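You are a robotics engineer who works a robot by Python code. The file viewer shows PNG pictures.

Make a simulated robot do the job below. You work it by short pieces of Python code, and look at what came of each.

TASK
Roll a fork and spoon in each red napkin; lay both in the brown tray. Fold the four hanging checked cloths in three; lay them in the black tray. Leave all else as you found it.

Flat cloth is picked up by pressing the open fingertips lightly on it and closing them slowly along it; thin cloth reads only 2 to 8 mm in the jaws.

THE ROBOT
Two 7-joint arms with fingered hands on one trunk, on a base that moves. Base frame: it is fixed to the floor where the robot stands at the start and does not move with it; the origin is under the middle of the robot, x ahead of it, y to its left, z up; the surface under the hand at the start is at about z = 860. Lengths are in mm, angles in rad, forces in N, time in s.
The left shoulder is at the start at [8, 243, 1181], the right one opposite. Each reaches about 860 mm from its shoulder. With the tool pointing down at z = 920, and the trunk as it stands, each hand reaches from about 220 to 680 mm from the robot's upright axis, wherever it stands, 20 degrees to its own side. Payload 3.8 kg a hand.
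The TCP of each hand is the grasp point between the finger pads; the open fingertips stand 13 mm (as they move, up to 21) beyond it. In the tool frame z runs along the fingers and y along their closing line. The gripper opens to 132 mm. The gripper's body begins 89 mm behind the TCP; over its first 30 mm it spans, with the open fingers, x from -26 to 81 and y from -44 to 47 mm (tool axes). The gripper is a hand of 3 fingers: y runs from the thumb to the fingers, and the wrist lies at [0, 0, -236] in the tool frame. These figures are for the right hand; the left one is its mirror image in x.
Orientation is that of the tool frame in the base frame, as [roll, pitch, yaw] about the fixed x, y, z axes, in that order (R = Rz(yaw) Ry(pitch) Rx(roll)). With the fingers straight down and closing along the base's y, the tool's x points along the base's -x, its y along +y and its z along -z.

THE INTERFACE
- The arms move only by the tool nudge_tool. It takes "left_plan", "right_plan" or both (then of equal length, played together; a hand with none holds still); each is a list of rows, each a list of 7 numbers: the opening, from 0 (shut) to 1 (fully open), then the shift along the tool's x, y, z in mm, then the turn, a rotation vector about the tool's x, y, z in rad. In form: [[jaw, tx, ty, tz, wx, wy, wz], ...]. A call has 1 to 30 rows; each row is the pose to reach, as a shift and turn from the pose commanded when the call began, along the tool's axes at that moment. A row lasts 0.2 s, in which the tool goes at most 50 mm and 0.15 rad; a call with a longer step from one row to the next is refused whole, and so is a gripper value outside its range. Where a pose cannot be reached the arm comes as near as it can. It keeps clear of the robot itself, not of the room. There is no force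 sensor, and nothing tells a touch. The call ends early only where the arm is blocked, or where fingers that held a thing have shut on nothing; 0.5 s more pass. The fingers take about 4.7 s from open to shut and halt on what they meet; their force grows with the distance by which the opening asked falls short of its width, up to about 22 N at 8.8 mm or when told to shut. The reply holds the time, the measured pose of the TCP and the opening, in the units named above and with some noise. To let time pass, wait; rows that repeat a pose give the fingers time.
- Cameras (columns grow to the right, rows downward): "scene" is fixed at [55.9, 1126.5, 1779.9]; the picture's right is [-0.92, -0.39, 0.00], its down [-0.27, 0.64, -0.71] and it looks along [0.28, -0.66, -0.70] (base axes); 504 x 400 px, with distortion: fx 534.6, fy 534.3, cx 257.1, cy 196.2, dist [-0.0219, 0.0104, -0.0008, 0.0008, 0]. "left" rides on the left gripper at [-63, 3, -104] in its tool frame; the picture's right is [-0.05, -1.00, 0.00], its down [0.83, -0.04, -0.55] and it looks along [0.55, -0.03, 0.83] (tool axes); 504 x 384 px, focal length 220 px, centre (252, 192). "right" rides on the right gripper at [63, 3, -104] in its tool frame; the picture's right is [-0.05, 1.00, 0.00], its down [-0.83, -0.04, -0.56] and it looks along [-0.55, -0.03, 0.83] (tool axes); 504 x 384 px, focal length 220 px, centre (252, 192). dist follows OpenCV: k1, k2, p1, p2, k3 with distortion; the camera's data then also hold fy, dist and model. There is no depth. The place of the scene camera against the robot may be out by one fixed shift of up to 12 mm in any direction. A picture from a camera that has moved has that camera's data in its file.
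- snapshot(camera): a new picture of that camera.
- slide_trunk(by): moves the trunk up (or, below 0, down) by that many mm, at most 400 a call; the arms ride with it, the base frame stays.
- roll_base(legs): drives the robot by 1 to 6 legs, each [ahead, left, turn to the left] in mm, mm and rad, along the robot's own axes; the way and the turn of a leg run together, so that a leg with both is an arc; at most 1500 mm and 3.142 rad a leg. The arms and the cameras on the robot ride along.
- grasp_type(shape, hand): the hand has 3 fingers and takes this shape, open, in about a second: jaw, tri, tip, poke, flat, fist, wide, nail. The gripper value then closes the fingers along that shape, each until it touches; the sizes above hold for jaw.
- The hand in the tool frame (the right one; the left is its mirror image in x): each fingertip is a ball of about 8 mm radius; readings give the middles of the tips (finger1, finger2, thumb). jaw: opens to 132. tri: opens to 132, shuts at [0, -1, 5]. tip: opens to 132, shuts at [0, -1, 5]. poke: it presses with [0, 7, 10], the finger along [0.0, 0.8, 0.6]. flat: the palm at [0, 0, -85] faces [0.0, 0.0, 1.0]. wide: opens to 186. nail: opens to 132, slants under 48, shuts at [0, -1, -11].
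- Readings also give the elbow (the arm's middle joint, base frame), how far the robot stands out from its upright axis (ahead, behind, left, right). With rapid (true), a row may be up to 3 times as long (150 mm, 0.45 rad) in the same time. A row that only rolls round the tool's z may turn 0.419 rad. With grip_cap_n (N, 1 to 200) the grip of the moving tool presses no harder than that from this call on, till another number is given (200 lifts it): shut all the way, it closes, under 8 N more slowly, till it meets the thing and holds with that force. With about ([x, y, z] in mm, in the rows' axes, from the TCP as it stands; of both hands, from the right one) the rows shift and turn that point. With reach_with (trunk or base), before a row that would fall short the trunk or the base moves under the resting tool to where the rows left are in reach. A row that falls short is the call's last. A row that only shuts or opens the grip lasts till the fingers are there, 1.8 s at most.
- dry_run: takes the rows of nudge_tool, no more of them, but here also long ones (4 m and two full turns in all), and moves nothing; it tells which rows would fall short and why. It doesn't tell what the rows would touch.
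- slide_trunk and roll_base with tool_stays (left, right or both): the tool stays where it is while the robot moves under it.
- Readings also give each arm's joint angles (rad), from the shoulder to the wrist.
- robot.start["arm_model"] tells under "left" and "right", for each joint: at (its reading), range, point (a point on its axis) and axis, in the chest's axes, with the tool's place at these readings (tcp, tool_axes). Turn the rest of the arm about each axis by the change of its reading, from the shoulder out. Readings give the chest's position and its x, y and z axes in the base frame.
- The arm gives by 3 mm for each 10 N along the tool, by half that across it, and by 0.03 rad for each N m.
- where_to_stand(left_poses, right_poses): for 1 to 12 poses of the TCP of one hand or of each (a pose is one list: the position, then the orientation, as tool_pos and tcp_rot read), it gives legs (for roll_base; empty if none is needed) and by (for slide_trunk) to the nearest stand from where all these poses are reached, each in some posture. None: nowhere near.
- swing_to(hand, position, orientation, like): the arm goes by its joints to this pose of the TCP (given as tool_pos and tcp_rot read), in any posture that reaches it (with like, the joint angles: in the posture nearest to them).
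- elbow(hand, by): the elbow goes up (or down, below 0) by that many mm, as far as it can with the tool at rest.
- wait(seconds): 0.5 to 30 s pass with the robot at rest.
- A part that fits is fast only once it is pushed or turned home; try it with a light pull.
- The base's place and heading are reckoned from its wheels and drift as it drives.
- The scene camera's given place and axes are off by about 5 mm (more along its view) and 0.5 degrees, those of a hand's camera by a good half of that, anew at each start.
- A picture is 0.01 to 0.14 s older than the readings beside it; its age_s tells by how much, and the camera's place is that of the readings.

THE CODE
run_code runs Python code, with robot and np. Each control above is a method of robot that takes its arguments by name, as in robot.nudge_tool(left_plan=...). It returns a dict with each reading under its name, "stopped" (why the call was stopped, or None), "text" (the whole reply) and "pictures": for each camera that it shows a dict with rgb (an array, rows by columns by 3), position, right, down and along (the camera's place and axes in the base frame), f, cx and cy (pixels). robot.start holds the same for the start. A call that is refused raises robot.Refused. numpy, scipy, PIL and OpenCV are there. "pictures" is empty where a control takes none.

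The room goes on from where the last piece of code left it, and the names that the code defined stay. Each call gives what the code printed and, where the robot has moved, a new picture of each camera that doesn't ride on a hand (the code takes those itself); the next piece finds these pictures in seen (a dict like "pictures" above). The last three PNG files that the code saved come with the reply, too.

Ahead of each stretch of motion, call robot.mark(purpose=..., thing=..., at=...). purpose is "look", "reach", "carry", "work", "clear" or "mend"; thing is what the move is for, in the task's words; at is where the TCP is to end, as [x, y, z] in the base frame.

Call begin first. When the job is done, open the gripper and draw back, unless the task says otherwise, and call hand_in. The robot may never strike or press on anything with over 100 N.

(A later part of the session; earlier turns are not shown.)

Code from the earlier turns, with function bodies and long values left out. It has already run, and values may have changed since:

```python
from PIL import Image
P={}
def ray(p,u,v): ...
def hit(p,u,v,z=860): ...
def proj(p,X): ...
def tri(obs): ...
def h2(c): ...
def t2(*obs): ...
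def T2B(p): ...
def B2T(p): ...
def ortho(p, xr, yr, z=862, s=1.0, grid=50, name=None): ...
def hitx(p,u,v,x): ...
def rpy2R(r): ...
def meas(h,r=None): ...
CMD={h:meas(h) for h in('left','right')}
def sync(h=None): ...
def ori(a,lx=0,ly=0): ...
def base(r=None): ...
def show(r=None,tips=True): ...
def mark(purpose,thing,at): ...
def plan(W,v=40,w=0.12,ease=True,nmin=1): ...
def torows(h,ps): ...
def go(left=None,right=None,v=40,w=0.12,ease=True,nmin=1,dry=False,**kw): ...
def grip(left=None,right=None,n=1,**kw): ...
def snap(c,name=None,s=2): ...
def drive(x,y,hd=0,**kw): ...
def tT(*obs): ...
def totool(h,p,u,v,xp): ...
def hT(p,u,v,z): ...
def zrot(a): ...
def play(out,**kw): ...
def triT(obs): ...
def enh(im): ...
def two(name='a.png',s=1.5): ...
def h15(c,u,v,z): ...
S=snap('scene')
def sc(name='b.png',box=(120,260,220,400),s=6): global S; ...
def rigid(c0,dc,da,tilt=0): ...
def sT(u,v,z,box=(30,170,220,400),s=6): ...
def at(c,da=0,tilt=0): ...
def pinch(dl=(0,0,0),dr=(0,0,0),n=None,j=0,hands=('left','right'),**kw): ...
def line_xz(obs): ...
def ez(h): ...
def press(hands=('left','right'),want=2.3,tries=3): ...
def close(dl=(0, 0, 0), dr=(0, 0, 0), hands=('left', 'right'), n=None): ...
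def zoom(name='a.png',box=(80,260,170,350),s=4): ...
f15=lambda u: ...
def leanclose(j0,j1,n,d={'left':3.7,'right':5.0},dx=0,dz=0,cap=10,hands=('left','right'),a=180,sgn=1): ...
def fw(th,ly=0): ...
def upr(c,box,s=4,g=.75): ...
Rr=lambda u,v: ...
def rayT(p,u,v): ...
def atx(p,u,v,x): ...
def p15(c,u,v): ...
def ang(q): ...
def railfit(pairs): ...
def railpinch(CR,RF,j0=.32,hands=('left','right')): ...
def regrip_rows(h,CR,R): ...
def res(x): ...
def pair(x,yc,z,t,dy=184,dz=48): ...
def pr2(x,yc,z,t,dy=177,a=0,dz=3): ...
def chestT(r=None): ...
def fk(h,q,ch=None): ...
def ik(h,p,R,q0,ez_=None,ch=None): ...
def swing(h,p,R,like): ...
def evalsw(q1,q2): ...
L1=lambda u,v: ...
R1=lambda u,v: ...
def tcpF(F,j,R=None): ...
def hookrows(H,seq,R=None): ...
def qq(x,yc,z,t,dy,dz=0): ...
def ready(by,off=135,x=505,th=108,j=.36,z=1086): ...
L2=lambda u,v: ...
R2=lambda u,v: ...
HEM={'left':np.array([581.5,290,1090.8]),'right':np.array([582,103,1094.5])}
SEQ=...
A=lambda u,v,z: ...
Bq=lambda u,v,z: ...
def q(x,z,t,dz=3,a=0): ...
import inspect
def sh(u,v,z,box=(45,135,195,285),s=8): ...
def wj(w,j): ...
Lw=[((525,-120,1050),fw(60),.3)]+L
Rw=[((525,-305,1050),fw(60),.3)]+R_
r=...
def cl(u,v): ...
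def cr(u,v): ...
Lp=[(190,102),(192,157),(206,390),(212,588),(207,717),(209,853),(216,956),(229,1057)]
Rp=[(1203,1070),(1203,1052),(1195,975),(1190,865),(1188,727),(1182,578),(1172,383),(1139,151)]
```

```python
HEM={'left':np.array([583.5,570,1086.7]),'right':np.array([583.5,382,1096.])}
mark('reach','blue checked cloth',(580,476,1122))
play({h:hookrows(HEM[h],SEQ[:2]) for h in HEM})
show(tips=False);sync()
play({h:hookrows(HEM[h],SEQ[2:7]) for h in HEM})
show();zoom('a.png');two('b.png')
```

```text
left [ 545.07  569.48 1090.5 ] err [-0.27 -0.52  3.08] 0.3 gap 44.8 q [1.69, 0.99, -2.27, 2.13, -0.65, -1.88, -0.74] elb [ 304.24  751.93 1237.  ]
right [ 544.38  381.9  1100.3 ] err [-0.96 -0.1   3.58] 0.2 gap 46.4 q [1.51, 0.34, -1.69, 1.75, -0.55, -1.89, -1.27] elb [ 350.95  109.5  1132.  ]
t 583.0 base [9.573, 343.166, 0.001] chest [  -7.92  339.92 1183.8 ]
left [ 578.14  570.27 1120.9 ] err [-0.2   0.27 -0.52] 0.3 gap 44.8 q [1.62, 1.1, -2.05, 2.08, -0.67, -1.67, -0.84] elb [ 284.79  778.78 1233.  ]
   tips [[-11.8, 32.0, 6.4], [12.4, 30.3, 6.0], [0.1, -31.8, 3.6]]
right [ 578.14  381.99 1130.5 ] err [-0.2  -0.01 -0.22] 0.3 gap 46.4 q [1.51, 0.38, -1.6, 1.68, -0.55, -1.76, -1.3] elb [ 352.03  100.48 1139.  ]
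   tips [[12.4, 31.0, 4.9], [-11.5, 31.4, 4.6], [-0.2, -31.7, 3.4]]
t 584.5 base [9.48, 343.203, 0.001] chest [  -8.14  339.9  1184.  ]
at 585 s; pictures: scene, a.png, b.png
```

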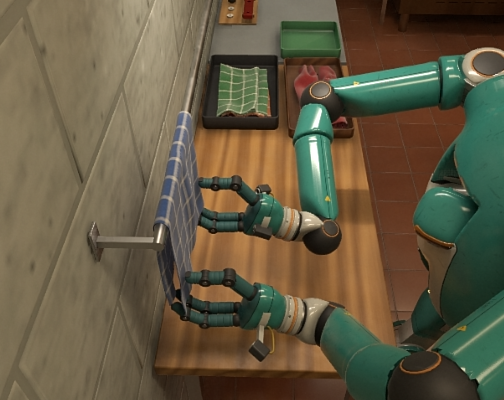

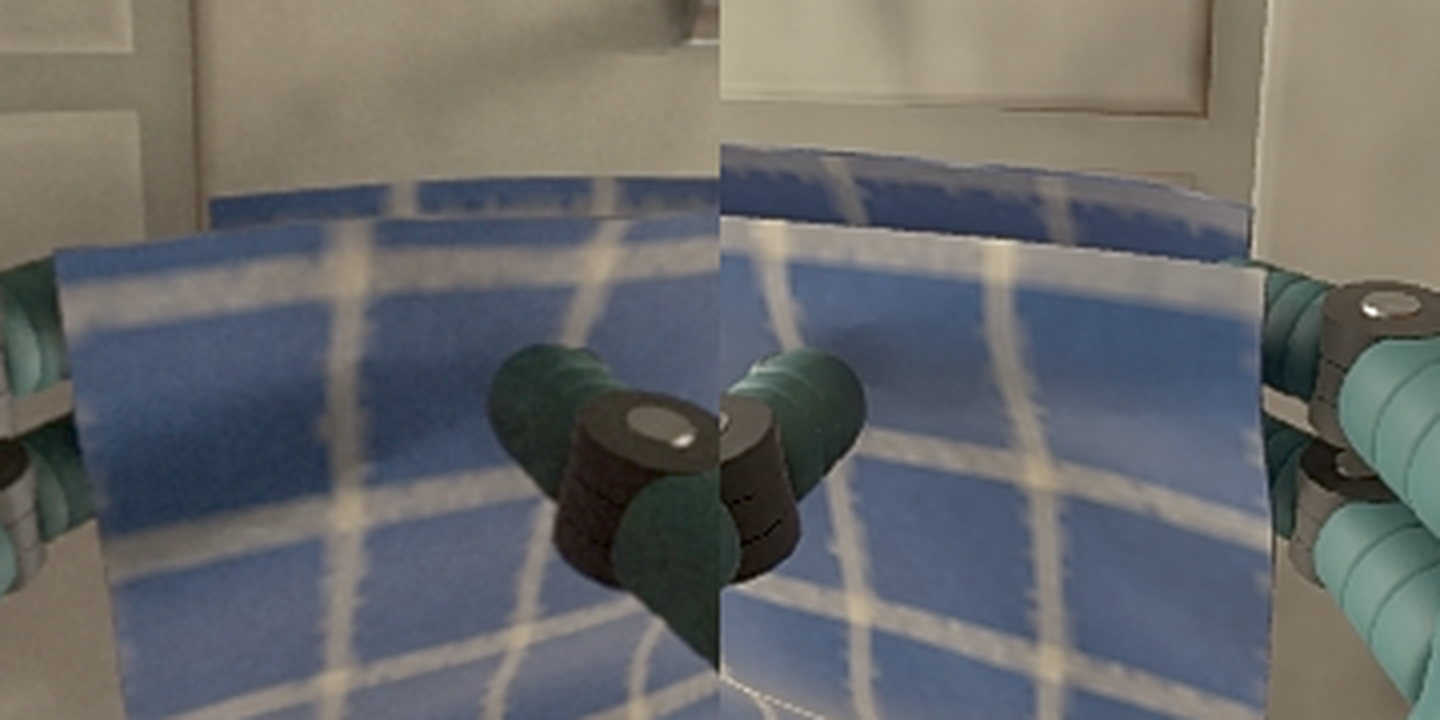

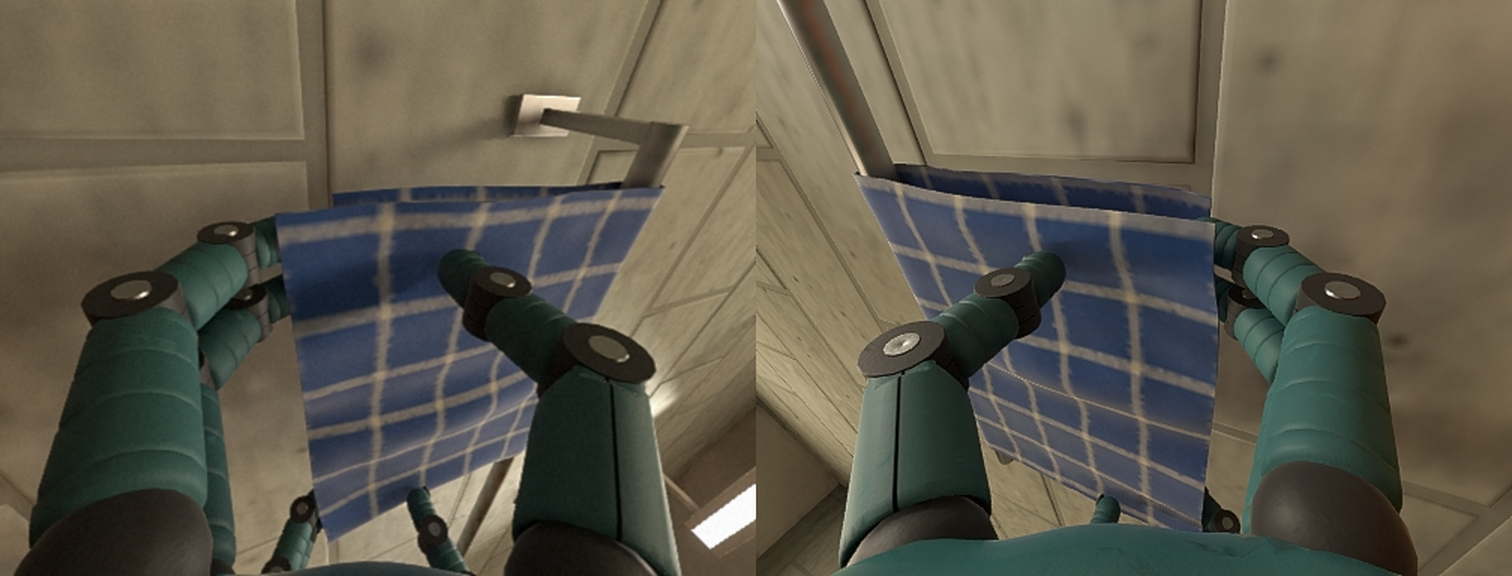

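```python
play({h:hookrows(HEM[h],SEQ[7:]) for h in HEM})
show();zoom('a.png');two('b.png')
```

```text
left [ 550.9  570.1 1108.7] err [-0.34  0.1   0.31] 0.2 gap 0.0 q [1.58, 1.1, -2.06, 2.15, -0.72, -1.75, -0.87] elb [ 282.58  783.83 1222.9 ]
   tips [[-11.3, 3.5, 5.1], [12.5, 4.2, 6.5], [-0.7, -5.2, 4.6]]
right [ 551.16  381.93 1117.9 ] err [-0.08 -0.07  0.21] 0.4 gap 0.0 q [1.42, 0.37, -1.55, 1.75, -0.65, -1.79, -1.39] elb [ 345.3    94.53 1108.9 ]
   tips [[12.0, 3.2, 6.6], [-11.8, 2.5, 6.7], [0.3, -5.9, 4.2]]
t 589.2 base [9.48, 343.203, 0.001] chest [  -7.88  340.02 1183.8 ]
at 589 s; pictures: scene, a.png, b.png
```

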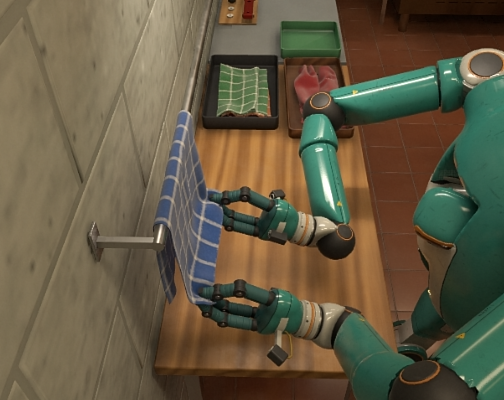

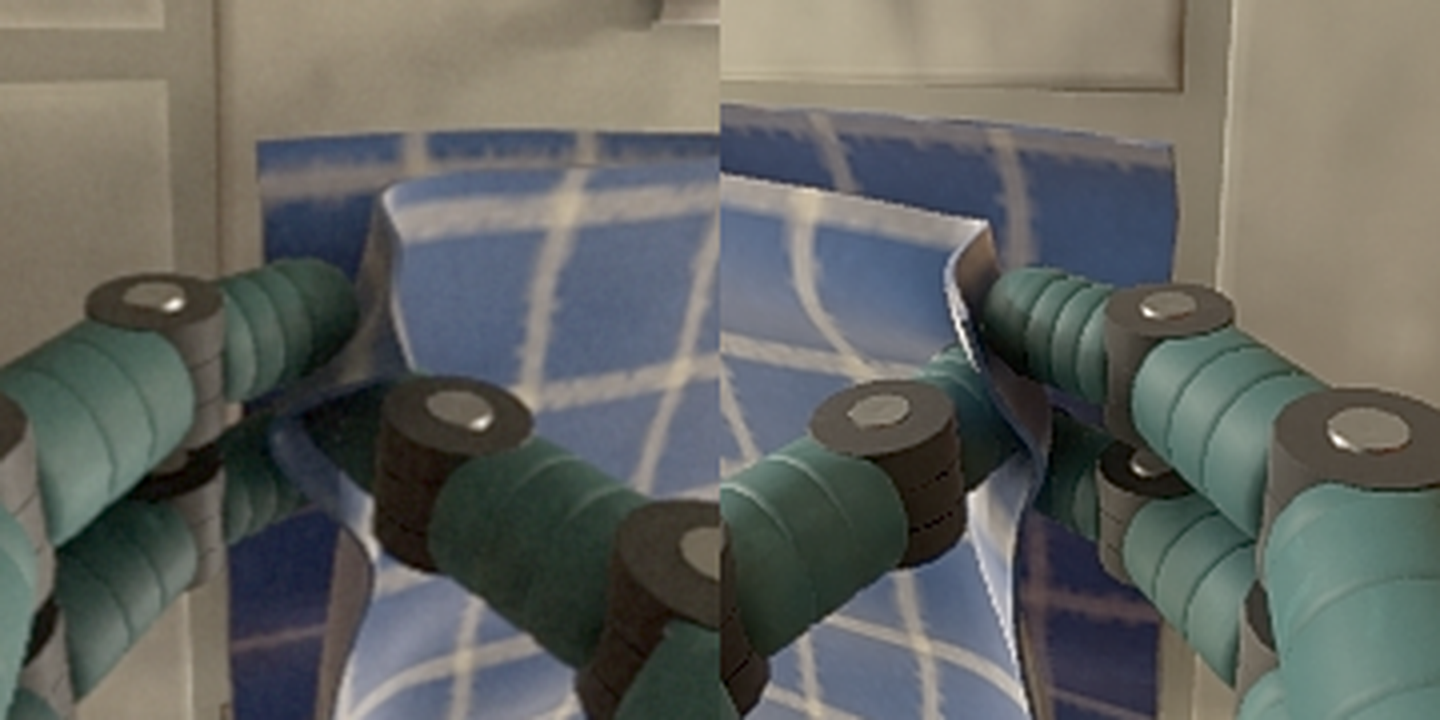

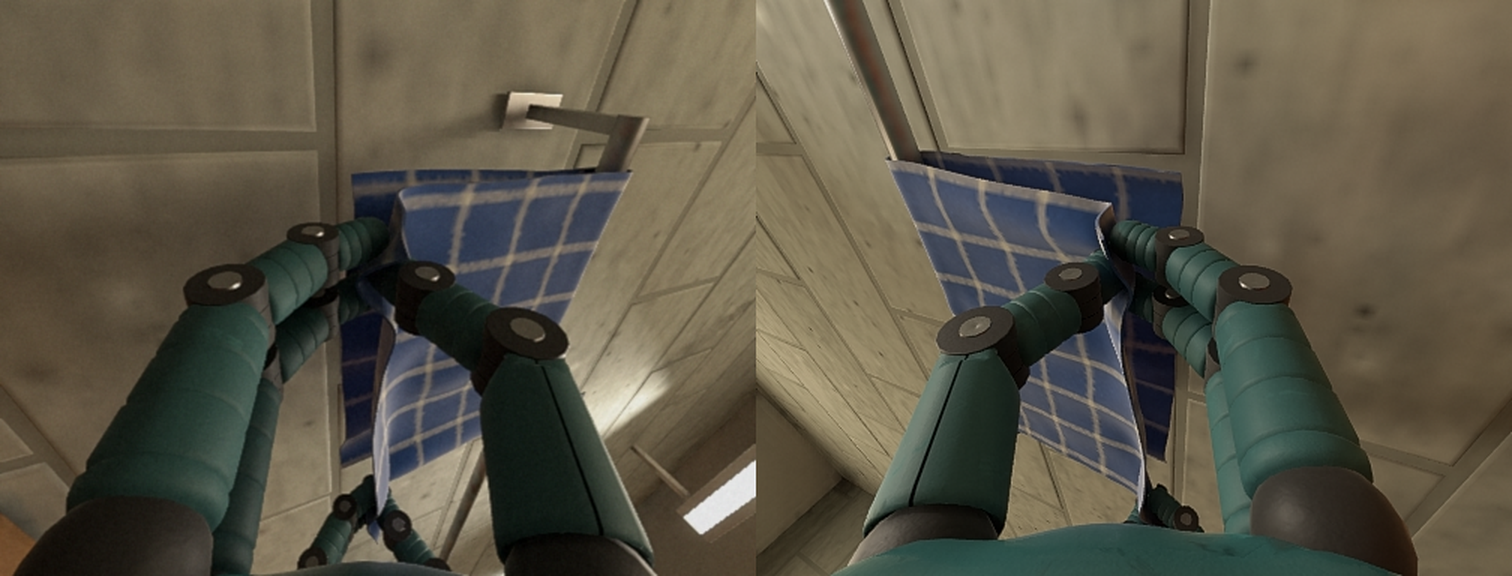

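```python
ycb=476;dyo=186
W=[qq(545,ycb,1165,82,dyo,6),qq(492,ycb,1262,50,dyo,4),qq(422,ycb,1303,30,dyo,3),qq(325,ycb,1305,12,dyo,3)]
r=go(left=[w[0] for w in W],right=[w[1] for w in W],v=22,dry=True)
```

```text
19 rows; every row is in reach
left fingertips at the last pose, as now bent (base frame): [[89.0, 660.0, 1298.0], [97.0, 637.0, 1297.0], [101.0, 652.0, 1301.0]]
right fingertips at the last pose, as now bent (base frame): [[166.0, 463.0, 1300.0], [158.0, 486.0, 1300.0], [169.0, 477.0, 1303.0]]
at 589 s; pictures: scene
```

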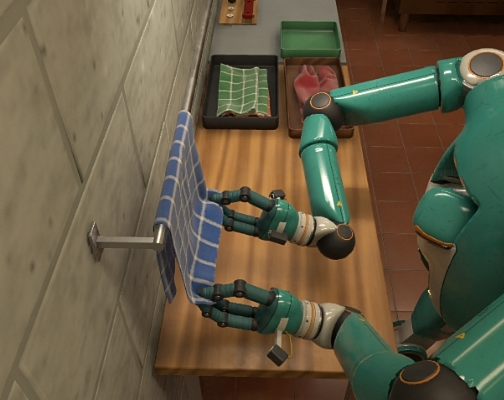

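```python
mark('carry','blue checked cloth',(325,ycb,1305))
r=go(left=[w[0] for w in W],right=[w[1] for w in W],v=20)
show();two('a.png')
```

```text
left [ 326.09  569.8  1304.3 ] err [1.09 0.8  0.8 ] 0.2 gap 0.0 q [2.69, 1.46, -1.71, 1.92, 2.27, -1.77, -2.14] elb [ 123.56  800.94 1423.  ]
   tips [[-12.2, 1.5, 5.5], [12.8, 2.6, 6.3], [-0.7, -5.2, 4.6]]
right [ 325.26  383.24 1305.8 ] err [ 0.26  0.24 -0.7 ] 0.4 gap 0.0 q [2.33, 0.6, -1.05, 1.51, 2.05, -1.91, -1.57] elb [ 274.99  107.26 1423.8 ]
   tips [[12.7, 2.3, 4.5], [-12.2, 0.2, 5.2], [0.3, -5.9, 4.2]]
t 594.5 base [9.48, 343.203, 0.001] chest [  -7.82  339.89 1183.8 ]
at 595 s; pictures: scene, a.png
```

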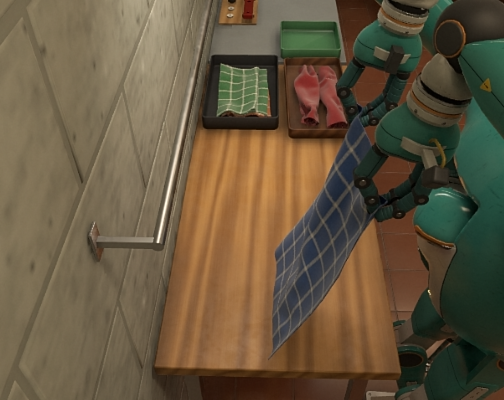

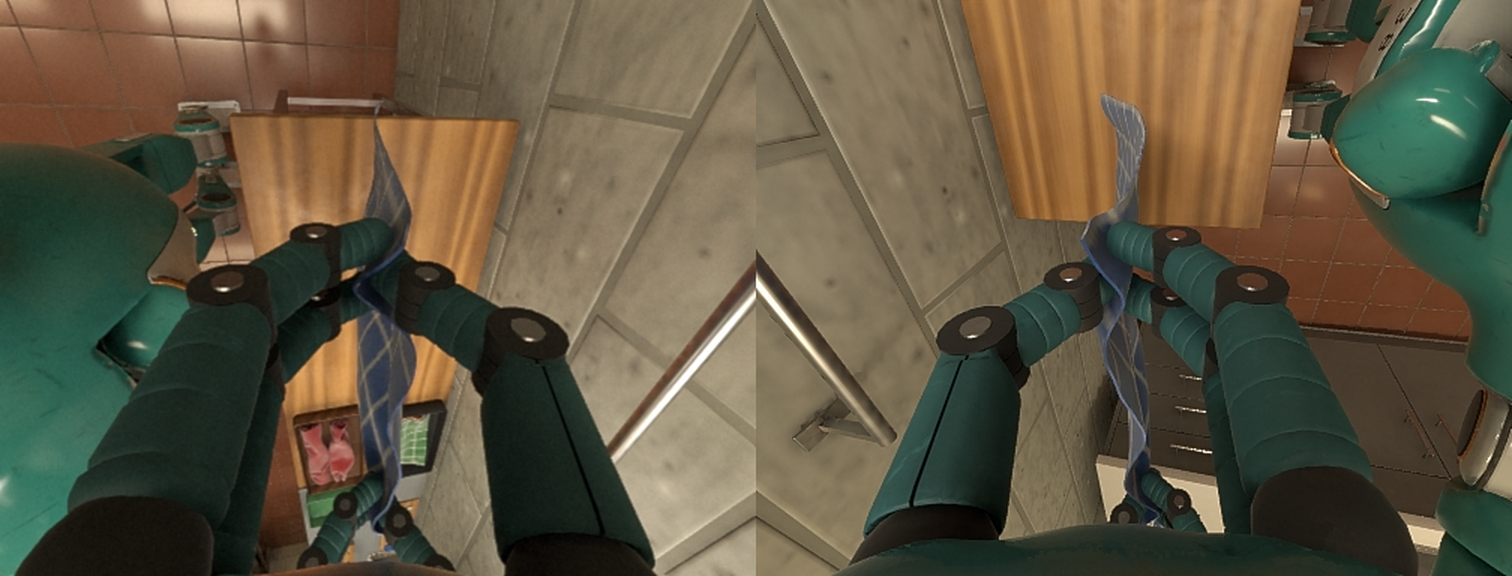

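```python
by=base()[1]
W=[qq(455,by-130,1312,33,dyo,3)]
r=go(left=[w[0] for w in W],right=[w[1] for w in W],v=24,dry=True)
if 'every row is in reach' in r['text']:
    mark('carry','blue checked cloth',(450,-322,1312))
    r=go(left=[w[0] for w in W],right=[w[1] for w in W],v=24)
    show(tips=False)
    if not r.get('stopped'):
        r=drive(2,-196,0);print(r.get('stopped'));show(tips=False)
two('a.png');sc('b.png',(45,135,195,285),8)
```

```text
14 rows; every row is in reach
left fingertips at the last pose, as now bent (base frame): [[309.0, 463.0, 1306.0], [317.0, 441.0, 1304.0], [318.0, 454.0, 1310.0]]
right fingertips at the last pose, as now bent (base frame): [[385.0, 267.0, 1308.0], [378.0, 290.0, 1309.0], [387.0, 280.0, 1313.0]]
left [ 455.3   307.25 1311.2 ] err [0.3  1.05 0.7 ] 0.5 gap 0.0 q [2.63, 0.68, -1.7, 1.48, 2.0, -1.41, -1.87] elb [ 212.48  580.28 1481.1 ]
right [ 454.81  119.92 1313.  ] err [-0.19 -0.29 -0.5 ] 0.3 gap 0.0 q [2.21, 1.36, -1.24, 1.85, 1.77, -1.67, -2.14] elb [ 192.21 -114.96 1382.9 ]
t 601.8 base [9.48, 343.203, 0.001] chest [  -8.83  340.07 1184.1 ]
None
left [ 448.11 -244.14 1310.6 ] err [0. 0. 0.] 0.0 gap 0.0 q [2.63, 0.68, -1.7, 1.49, 2.0, -1.4, -1.86] elb [ 204.1    29.67 1481.1 ]
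right [ 448.33 -431.32 1313.  ] err [0. 0. 0.] 0.0 gap 0.0 q [2.21, 1.36, -1.24, 1.85, 1.77, -1.67, -2.14] elb [ 185.67 -666.61 1383.  ]
t 607.0 base [0.832, -216.855, 0.0] chest [ -15.83 -212.79 1184.  ]
at 608 s; pictures: scene, a.png, b.png
```

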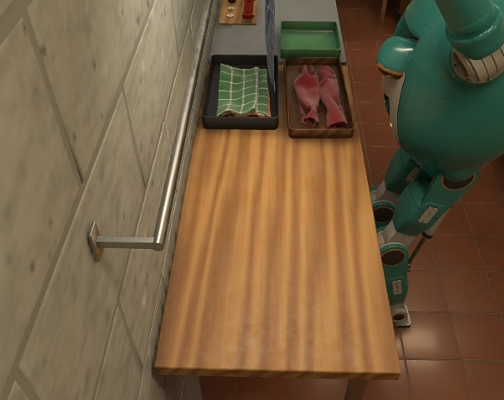

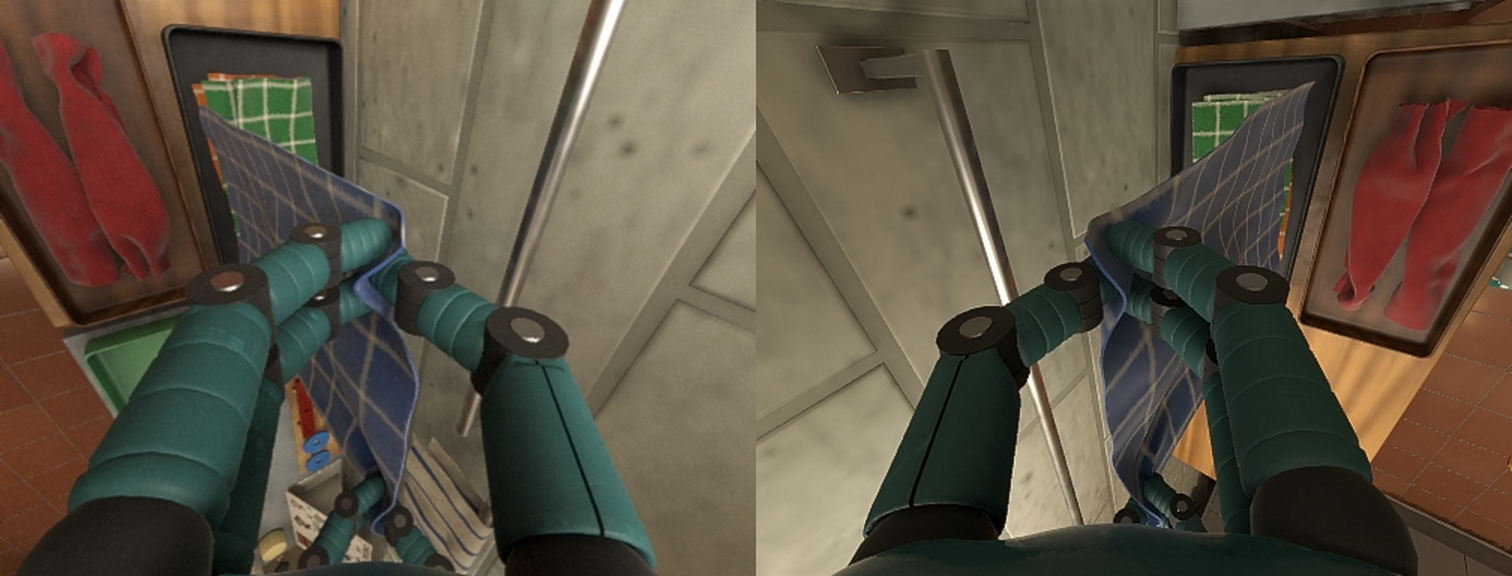

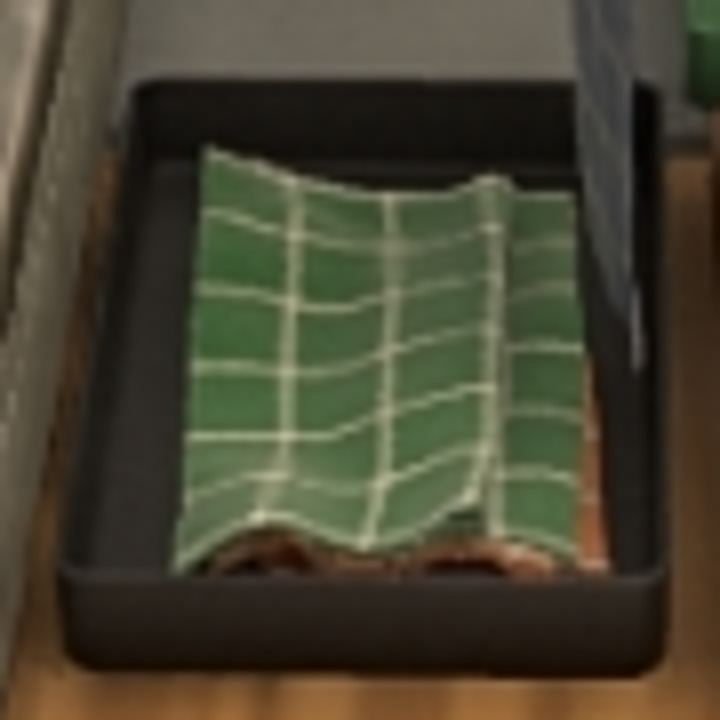

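```python
Image.fromarray(np.hstack([upr('left',(0,200,90,250),5),upr('right',(0,200,260,420),5)])).save('c.png')
for nm,c,u,v,z in [('tray L near','left',163,27,902),('tray L far','left',342,39,902),('tray R far','right',1173,62,902),('tray R near','right',1344,55,902),
  ('green L end','left',205,83,890),('green L top end','left',310,78,885),('green R top end','right',1193,102,905)]:
    print(nm,h15(c,u,v,z).round(0))
for z in (930,940,950,960): print(z,h15('left',199,108,z).round(0),h15('right',1315,82,z).round(0))
print(triT([p15('left',199,108),(S,195+640/8-.5,45+372/8-.5)]))
```

```text
tray L near [ 439. -157.  902.]
tray L far [ 650. -150.  902.]
tray R far [ 651. -495.  902.]
tray R near [ 441. -493.  902.]
green L end [ 471. -206.  890.]
green L top end [ 609. -197.  885.]
green R top end [ 617. -447.  905.]
930 [ 453. -229.  930.] [ 460. -469.  930.]
940 [ 451. -228.  940.] [ 458. -470.  940.]
950 [ 450. -227.  950.] [ 457. -470.  950.]
960 [ 449. -226.  960.] [ 455. -471.  960.]
(array([ 449.1 , -226.34,  955.88]), [0.0, 0.0])
at 608 s; pictures: c.png
```

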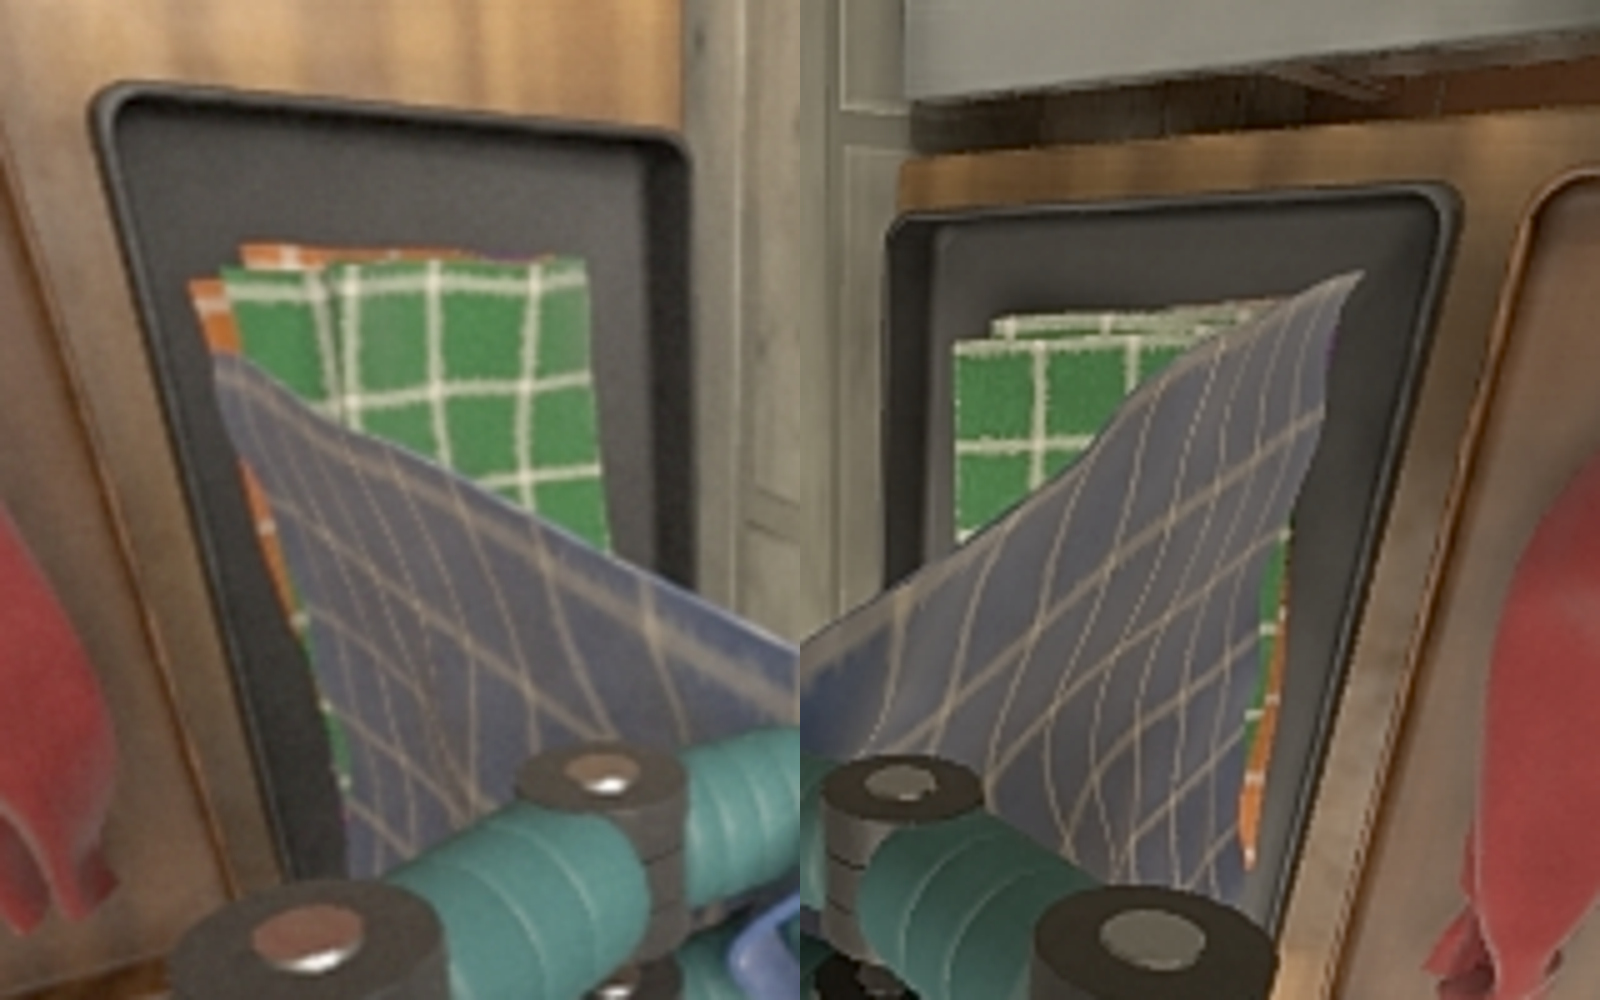

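```python
yc=-316
mark('carry','blue checked cloth',(464,yc,1270))
W=[q(463,1273,33,a=-2)]
go(left=[w[0] for w in W],right=[w[1] for w in W],v=9)
show(tips=False);sync();two('a.png');sc('b.png',(45,135,195,285),8)
Image.fromarray(np.hstack([upr('left',(0,200,90,250),5),upr('right',(0,200,260,420),5)])).save('c.png')
```

```text
left [ 465.05 -222.31 1273.2 ] err [-1.2   0.75  1.7 ] 0.5 gap 0.0 q [2.56, 0.75, -1.72, 1.61, 1.92, -1.32, -1.85] elb [ 218.6   56.  1468.1]
right [ 458.42 -408.32 1277.2 ] err [-1.33  0.63  2.7 ] 0.4 gap 0.0 q [2.16, 1.31, -1.26, 1.92, 1.7, -1.62, -2.01] elb [ 203.31 -657.51 1376.9 ]
t 610.4 base [0.869, -216.761, 0.0] chest [ -16.12 -212.15 1184.  ]
at 611 s; pictures: scene, a.png, b.png, c.png
```

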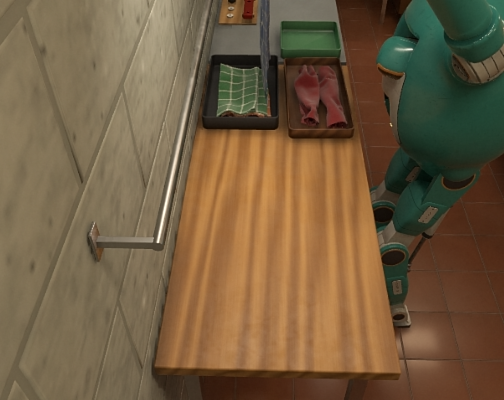

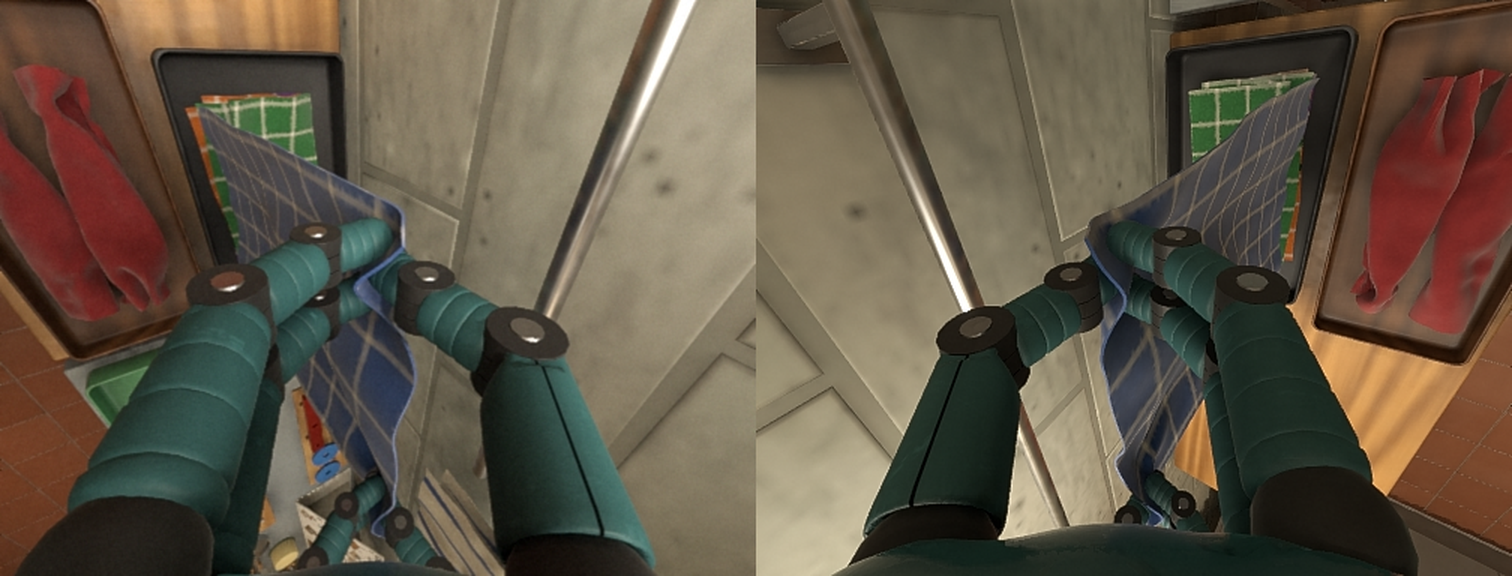

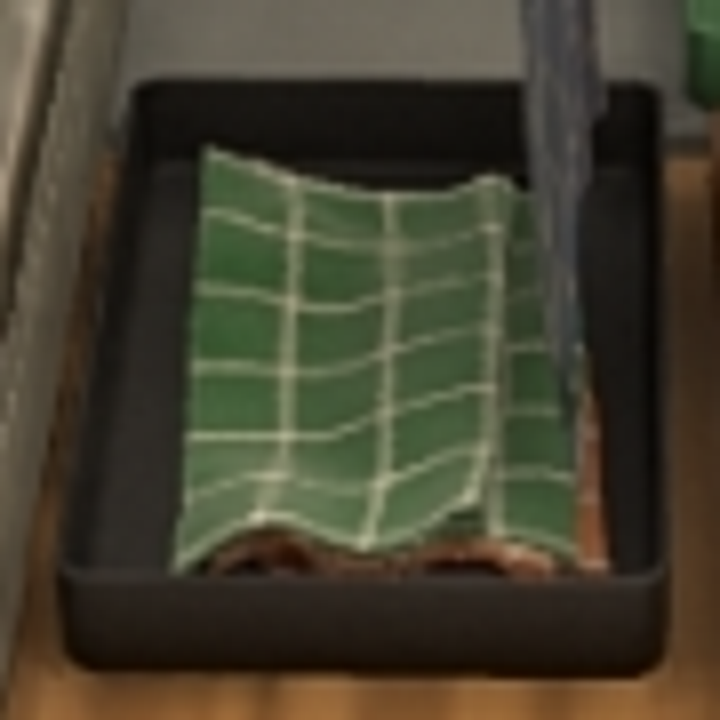

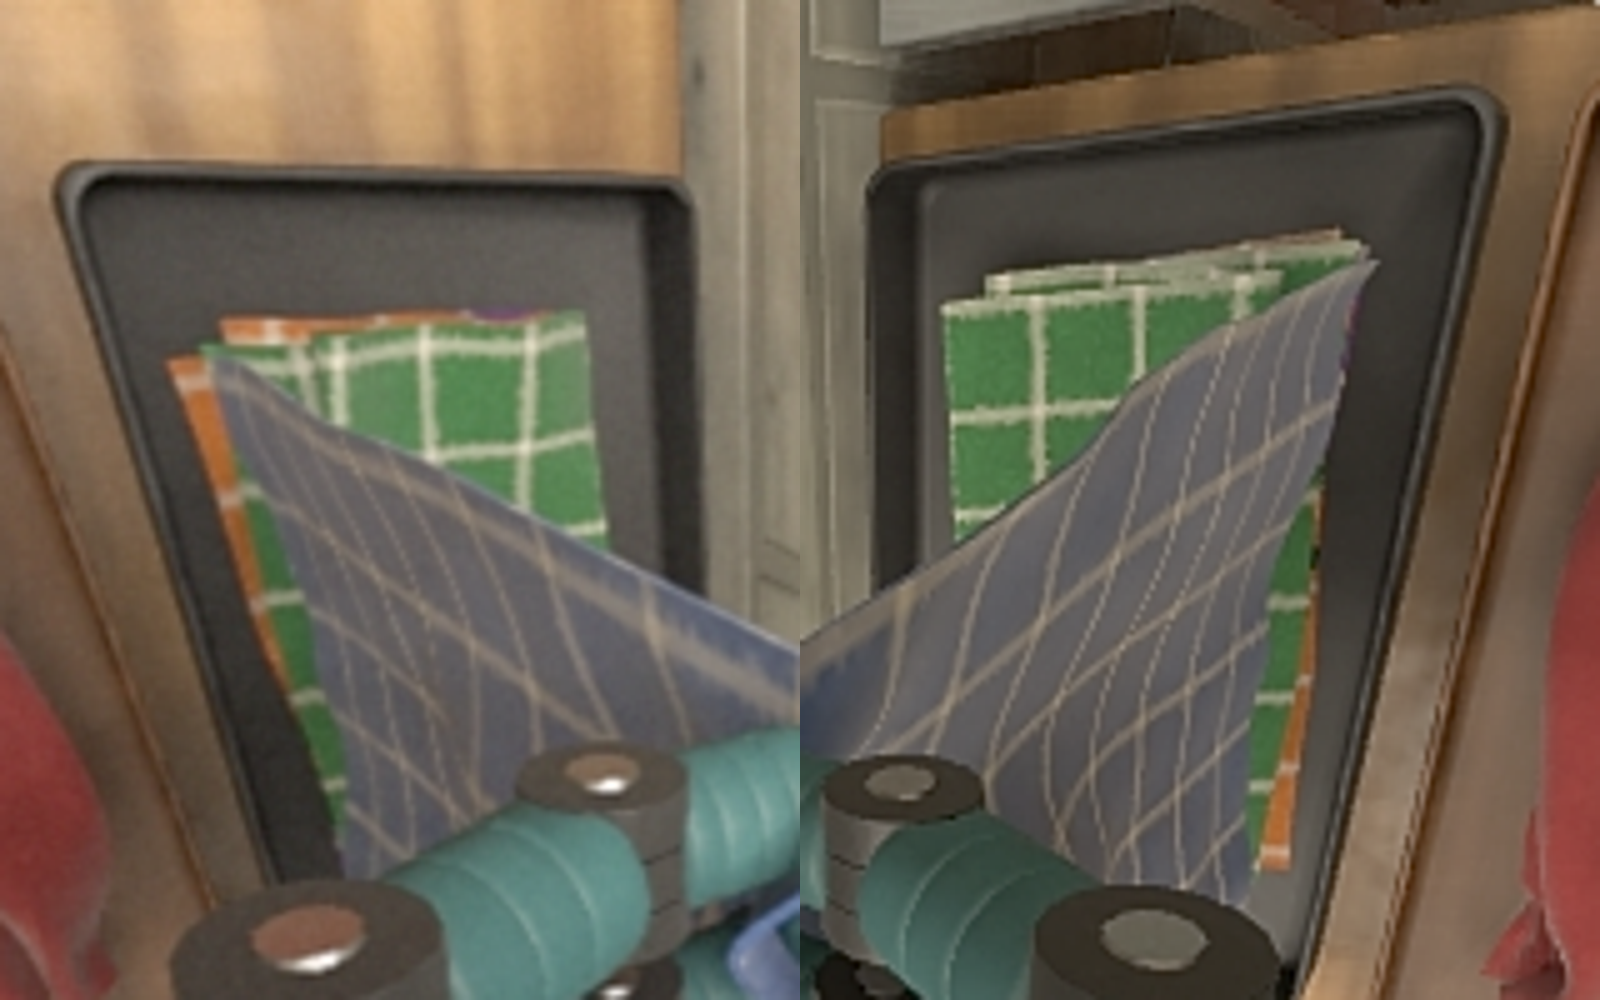

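```python
im=S['rgb'][60:125,245:285].astype(float);im=np.clip(255*(im/255)**.6,0,255).astype(np.uint8)
Image.fromarray(im).resize((40*16,65*16),Image.BICUBIC).save('c.png')
print('green corner',triT([(P['left'],90+202/5-.5,346/5-.5),(S,195+577/8-.5,45+556/8-.5)]))
for v in (440,455,470): print(triT([(P['left'],90+213/5-.5,355/5-.5),(S,195+580/8-.5,45+v/8-.5)]))
print('green R corner',triT([(P['right'],260+(1360-800)/5-.5,243/5-.5),(S,195+575/8-.5,45+193/8-.5)]))
for z in (900,910,920): print(z,B2T(hit(P['right'],260+(1378-800)/5-.5,261/5-.5,z)).round(0))
```

```text
green corner (array([ 468.34, -202.6 ,  895.04]), [1.4, 1.4])
(array([ 466.15, -200.56,  944.47]), [3.1, 3.1])
(array([ 466.54, -201.16,  938.03]), [2.7, 2.7])
(array([ 466.93, -201.76,  931.55]), [2.2, 2.2])
green R corner (array([ 474.1 , -456.78,  887.09]), [0.1, 0.1])
900 [ 466. -452.  900.]
910 [ 464. -452.  910.]
920 [ 463. -452.  920.]
at 611 s; pictures: c.png
```

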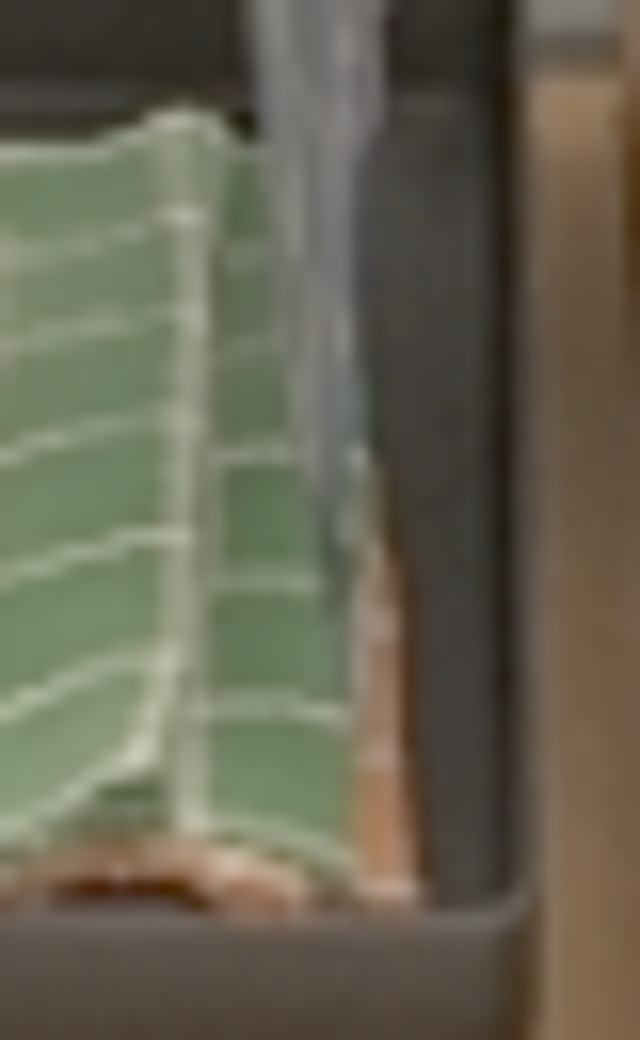

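```python
mark('work','blue checked cloth: fold in three',(510,yc,1224))
W=[q(469,1256,33,a=-2),q(486,1241,33,a=-1),q(510,1224,33,a=0)]
go(left=[w[0] for w in W],right=[w[1] for w in W],v=9)
show(tips=False);two('a.png');sc('b.png',(45,135,195,285),8)
Image.fromarray(np.hstack([upr('left',(0,200,90,250),5),upr('right',(0,200,260,420),5)])).save('c.png')
```

```text
left [ 510.07 -223.63 1222.3 ] err [ 0.07 -0.63 -0.2 ] 0.4 gap 0.0 q [2.47, 0.69, -1.79, 1.56, 1.85, -1.21, -1.84] elb [ 245.38   42.39 1446.3 ]
right [ 509.64 -409.17 1224.1 ] err [-0.36 -0.17 -1.4 ] 0.2 gap 0.0 q [2.02, 1.26, -1.3, 1.87, 1.59, -1.49, -2.07] elb [ 225.62 -654.55 1352.  ]
t 613.8 base [0.869, -216.761, 0.0] chest [ -17.03 -212.   1184.6 ]
at 615 s; pictures: scene, a.png, b.png, c.png
```

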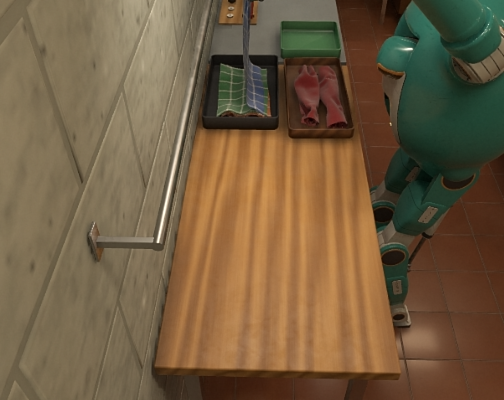

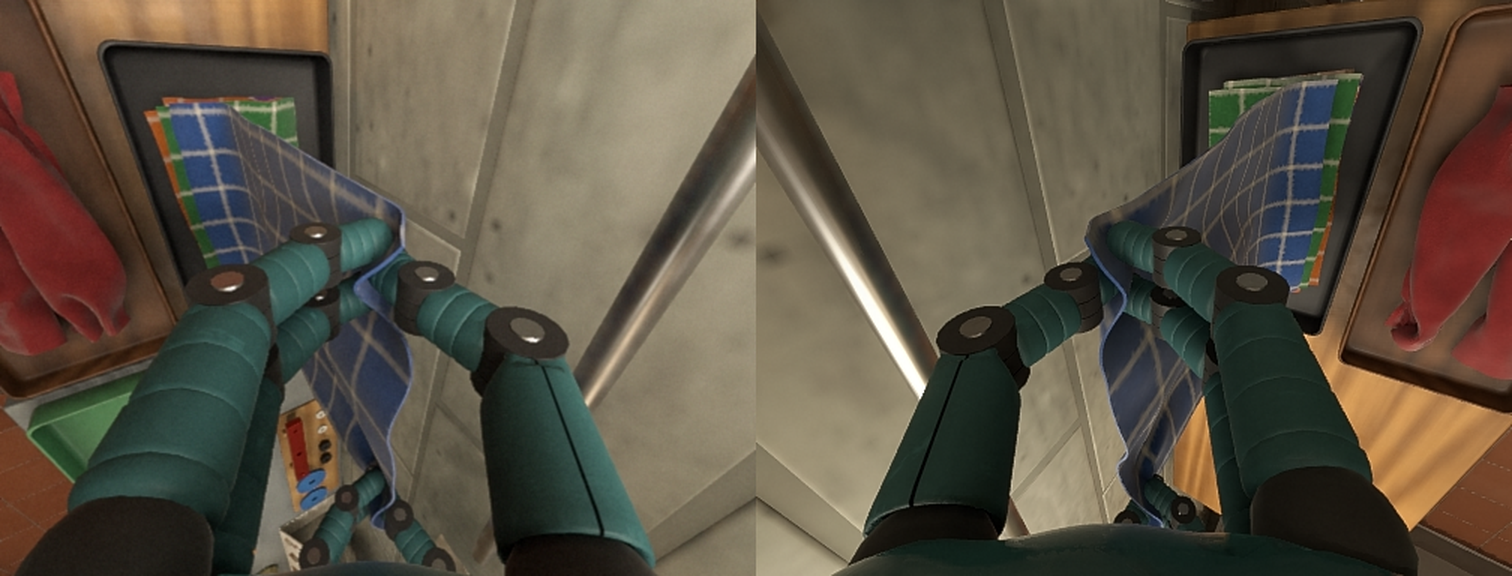

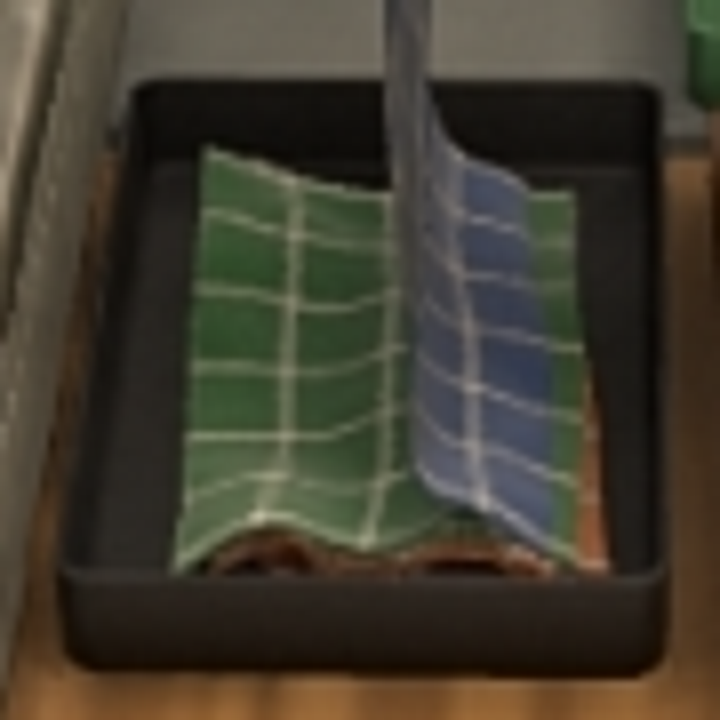

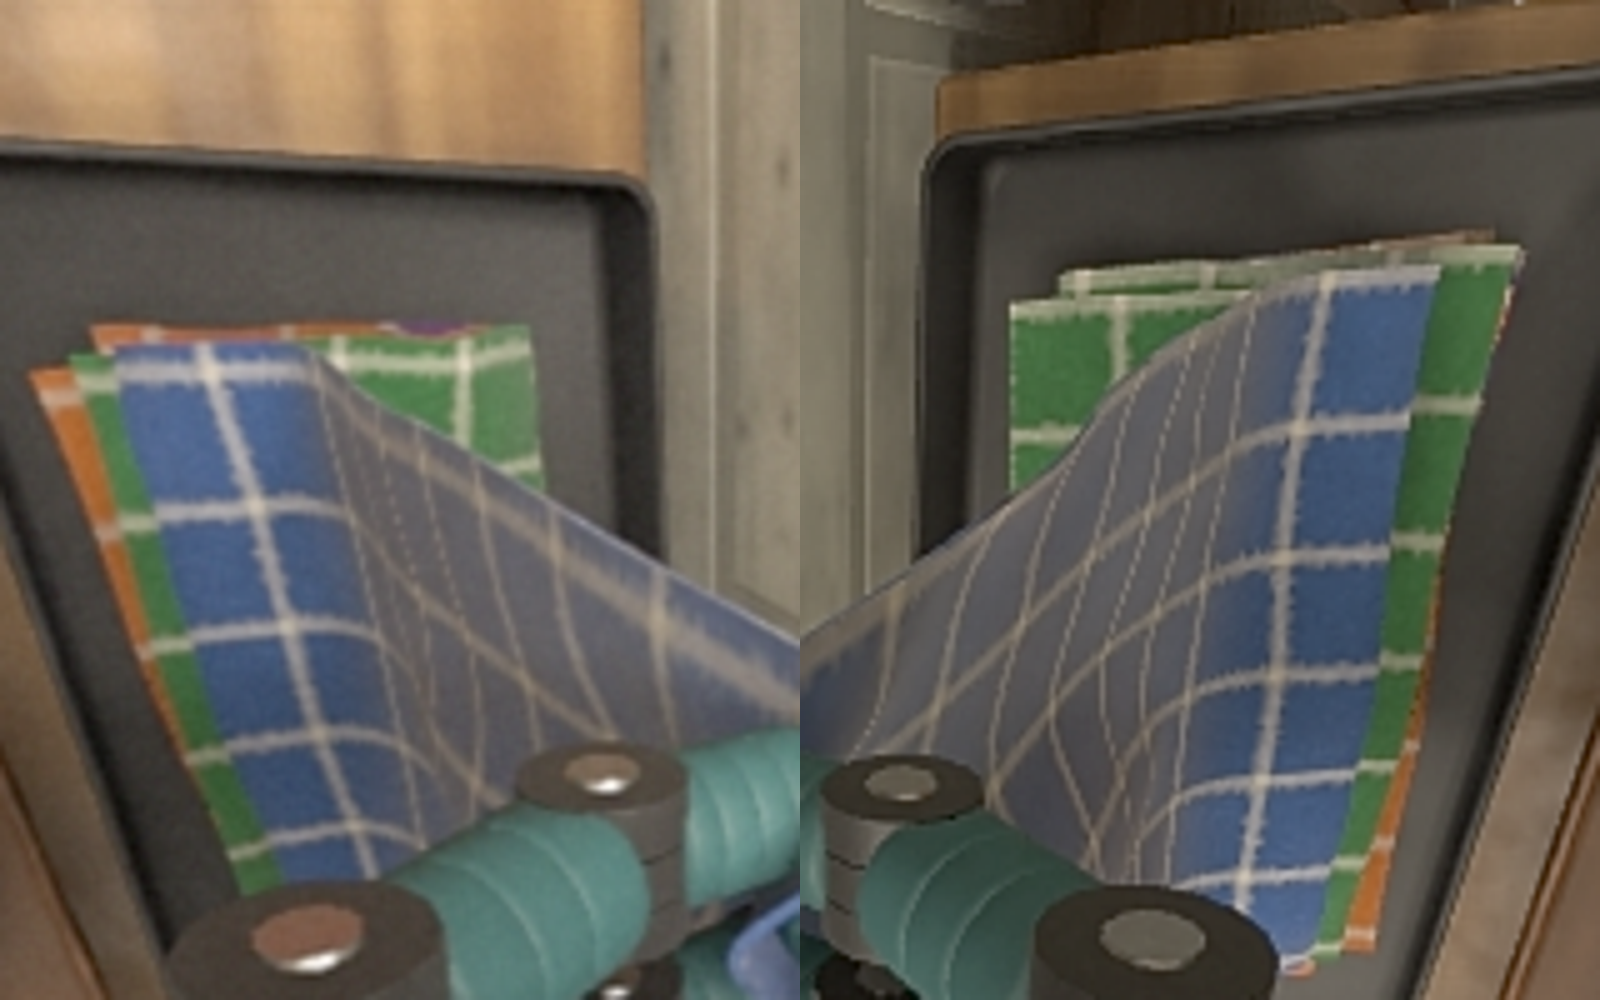

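```python
W=[q(556,1194,38),q(603,1158,42)]
r=go(left=[w[0] for w in W],right=[w[1] for w in W],v=15,dry=True)
if 'every row is in reach' in r['text']:
    mark('work','blue checked cloth: fold in three',(603,yc,1158))
    go(left=[w[0] for w in W],right=[w[1] for w in W],v=15)
show(tips=False);two('a.png');sc('b.png',(45,135,195,285),8)
```

```text
9 rows; every row is in reach
left fingertips at the last pose, as now bent (base frame): [[640.0, 22.0, 1151.0], [648.0, 0.0, 1149.0], [649.0, 13.0, 1157.0]]
right fingertips at the last pose, as now bent (base frame): [[716.0, -172.0, 1153.0], [708.0, -149.0, 1154.0], [717.0, -159.0, 1159.0]]
left [ 602.7 -224.6 1156.6] err [-0.3 -1.6  0.1] 0.5 gap 0.0 q [2.33, 0.58, -1.91, 1.46, 1.58, -1.0, -1.75] elb [ 283.74   19.95 1403.1 ]
right [ 602.14 -409.65 1158.8 ] err [-0.86 -0.65 -0.7 ] 0.2 gap 0.0 q [1.87, 1.17, -1.4, 1.77, 1.28, -1.23, -2.04] elb [ 259.38 -642.97 1314.  ]
t 617.0 base [0.869, -216.761, 0.0] chest [ -16.45 -211.91 1184.1 ]
at 618 s; pictures: scene, a.png, b.png
```

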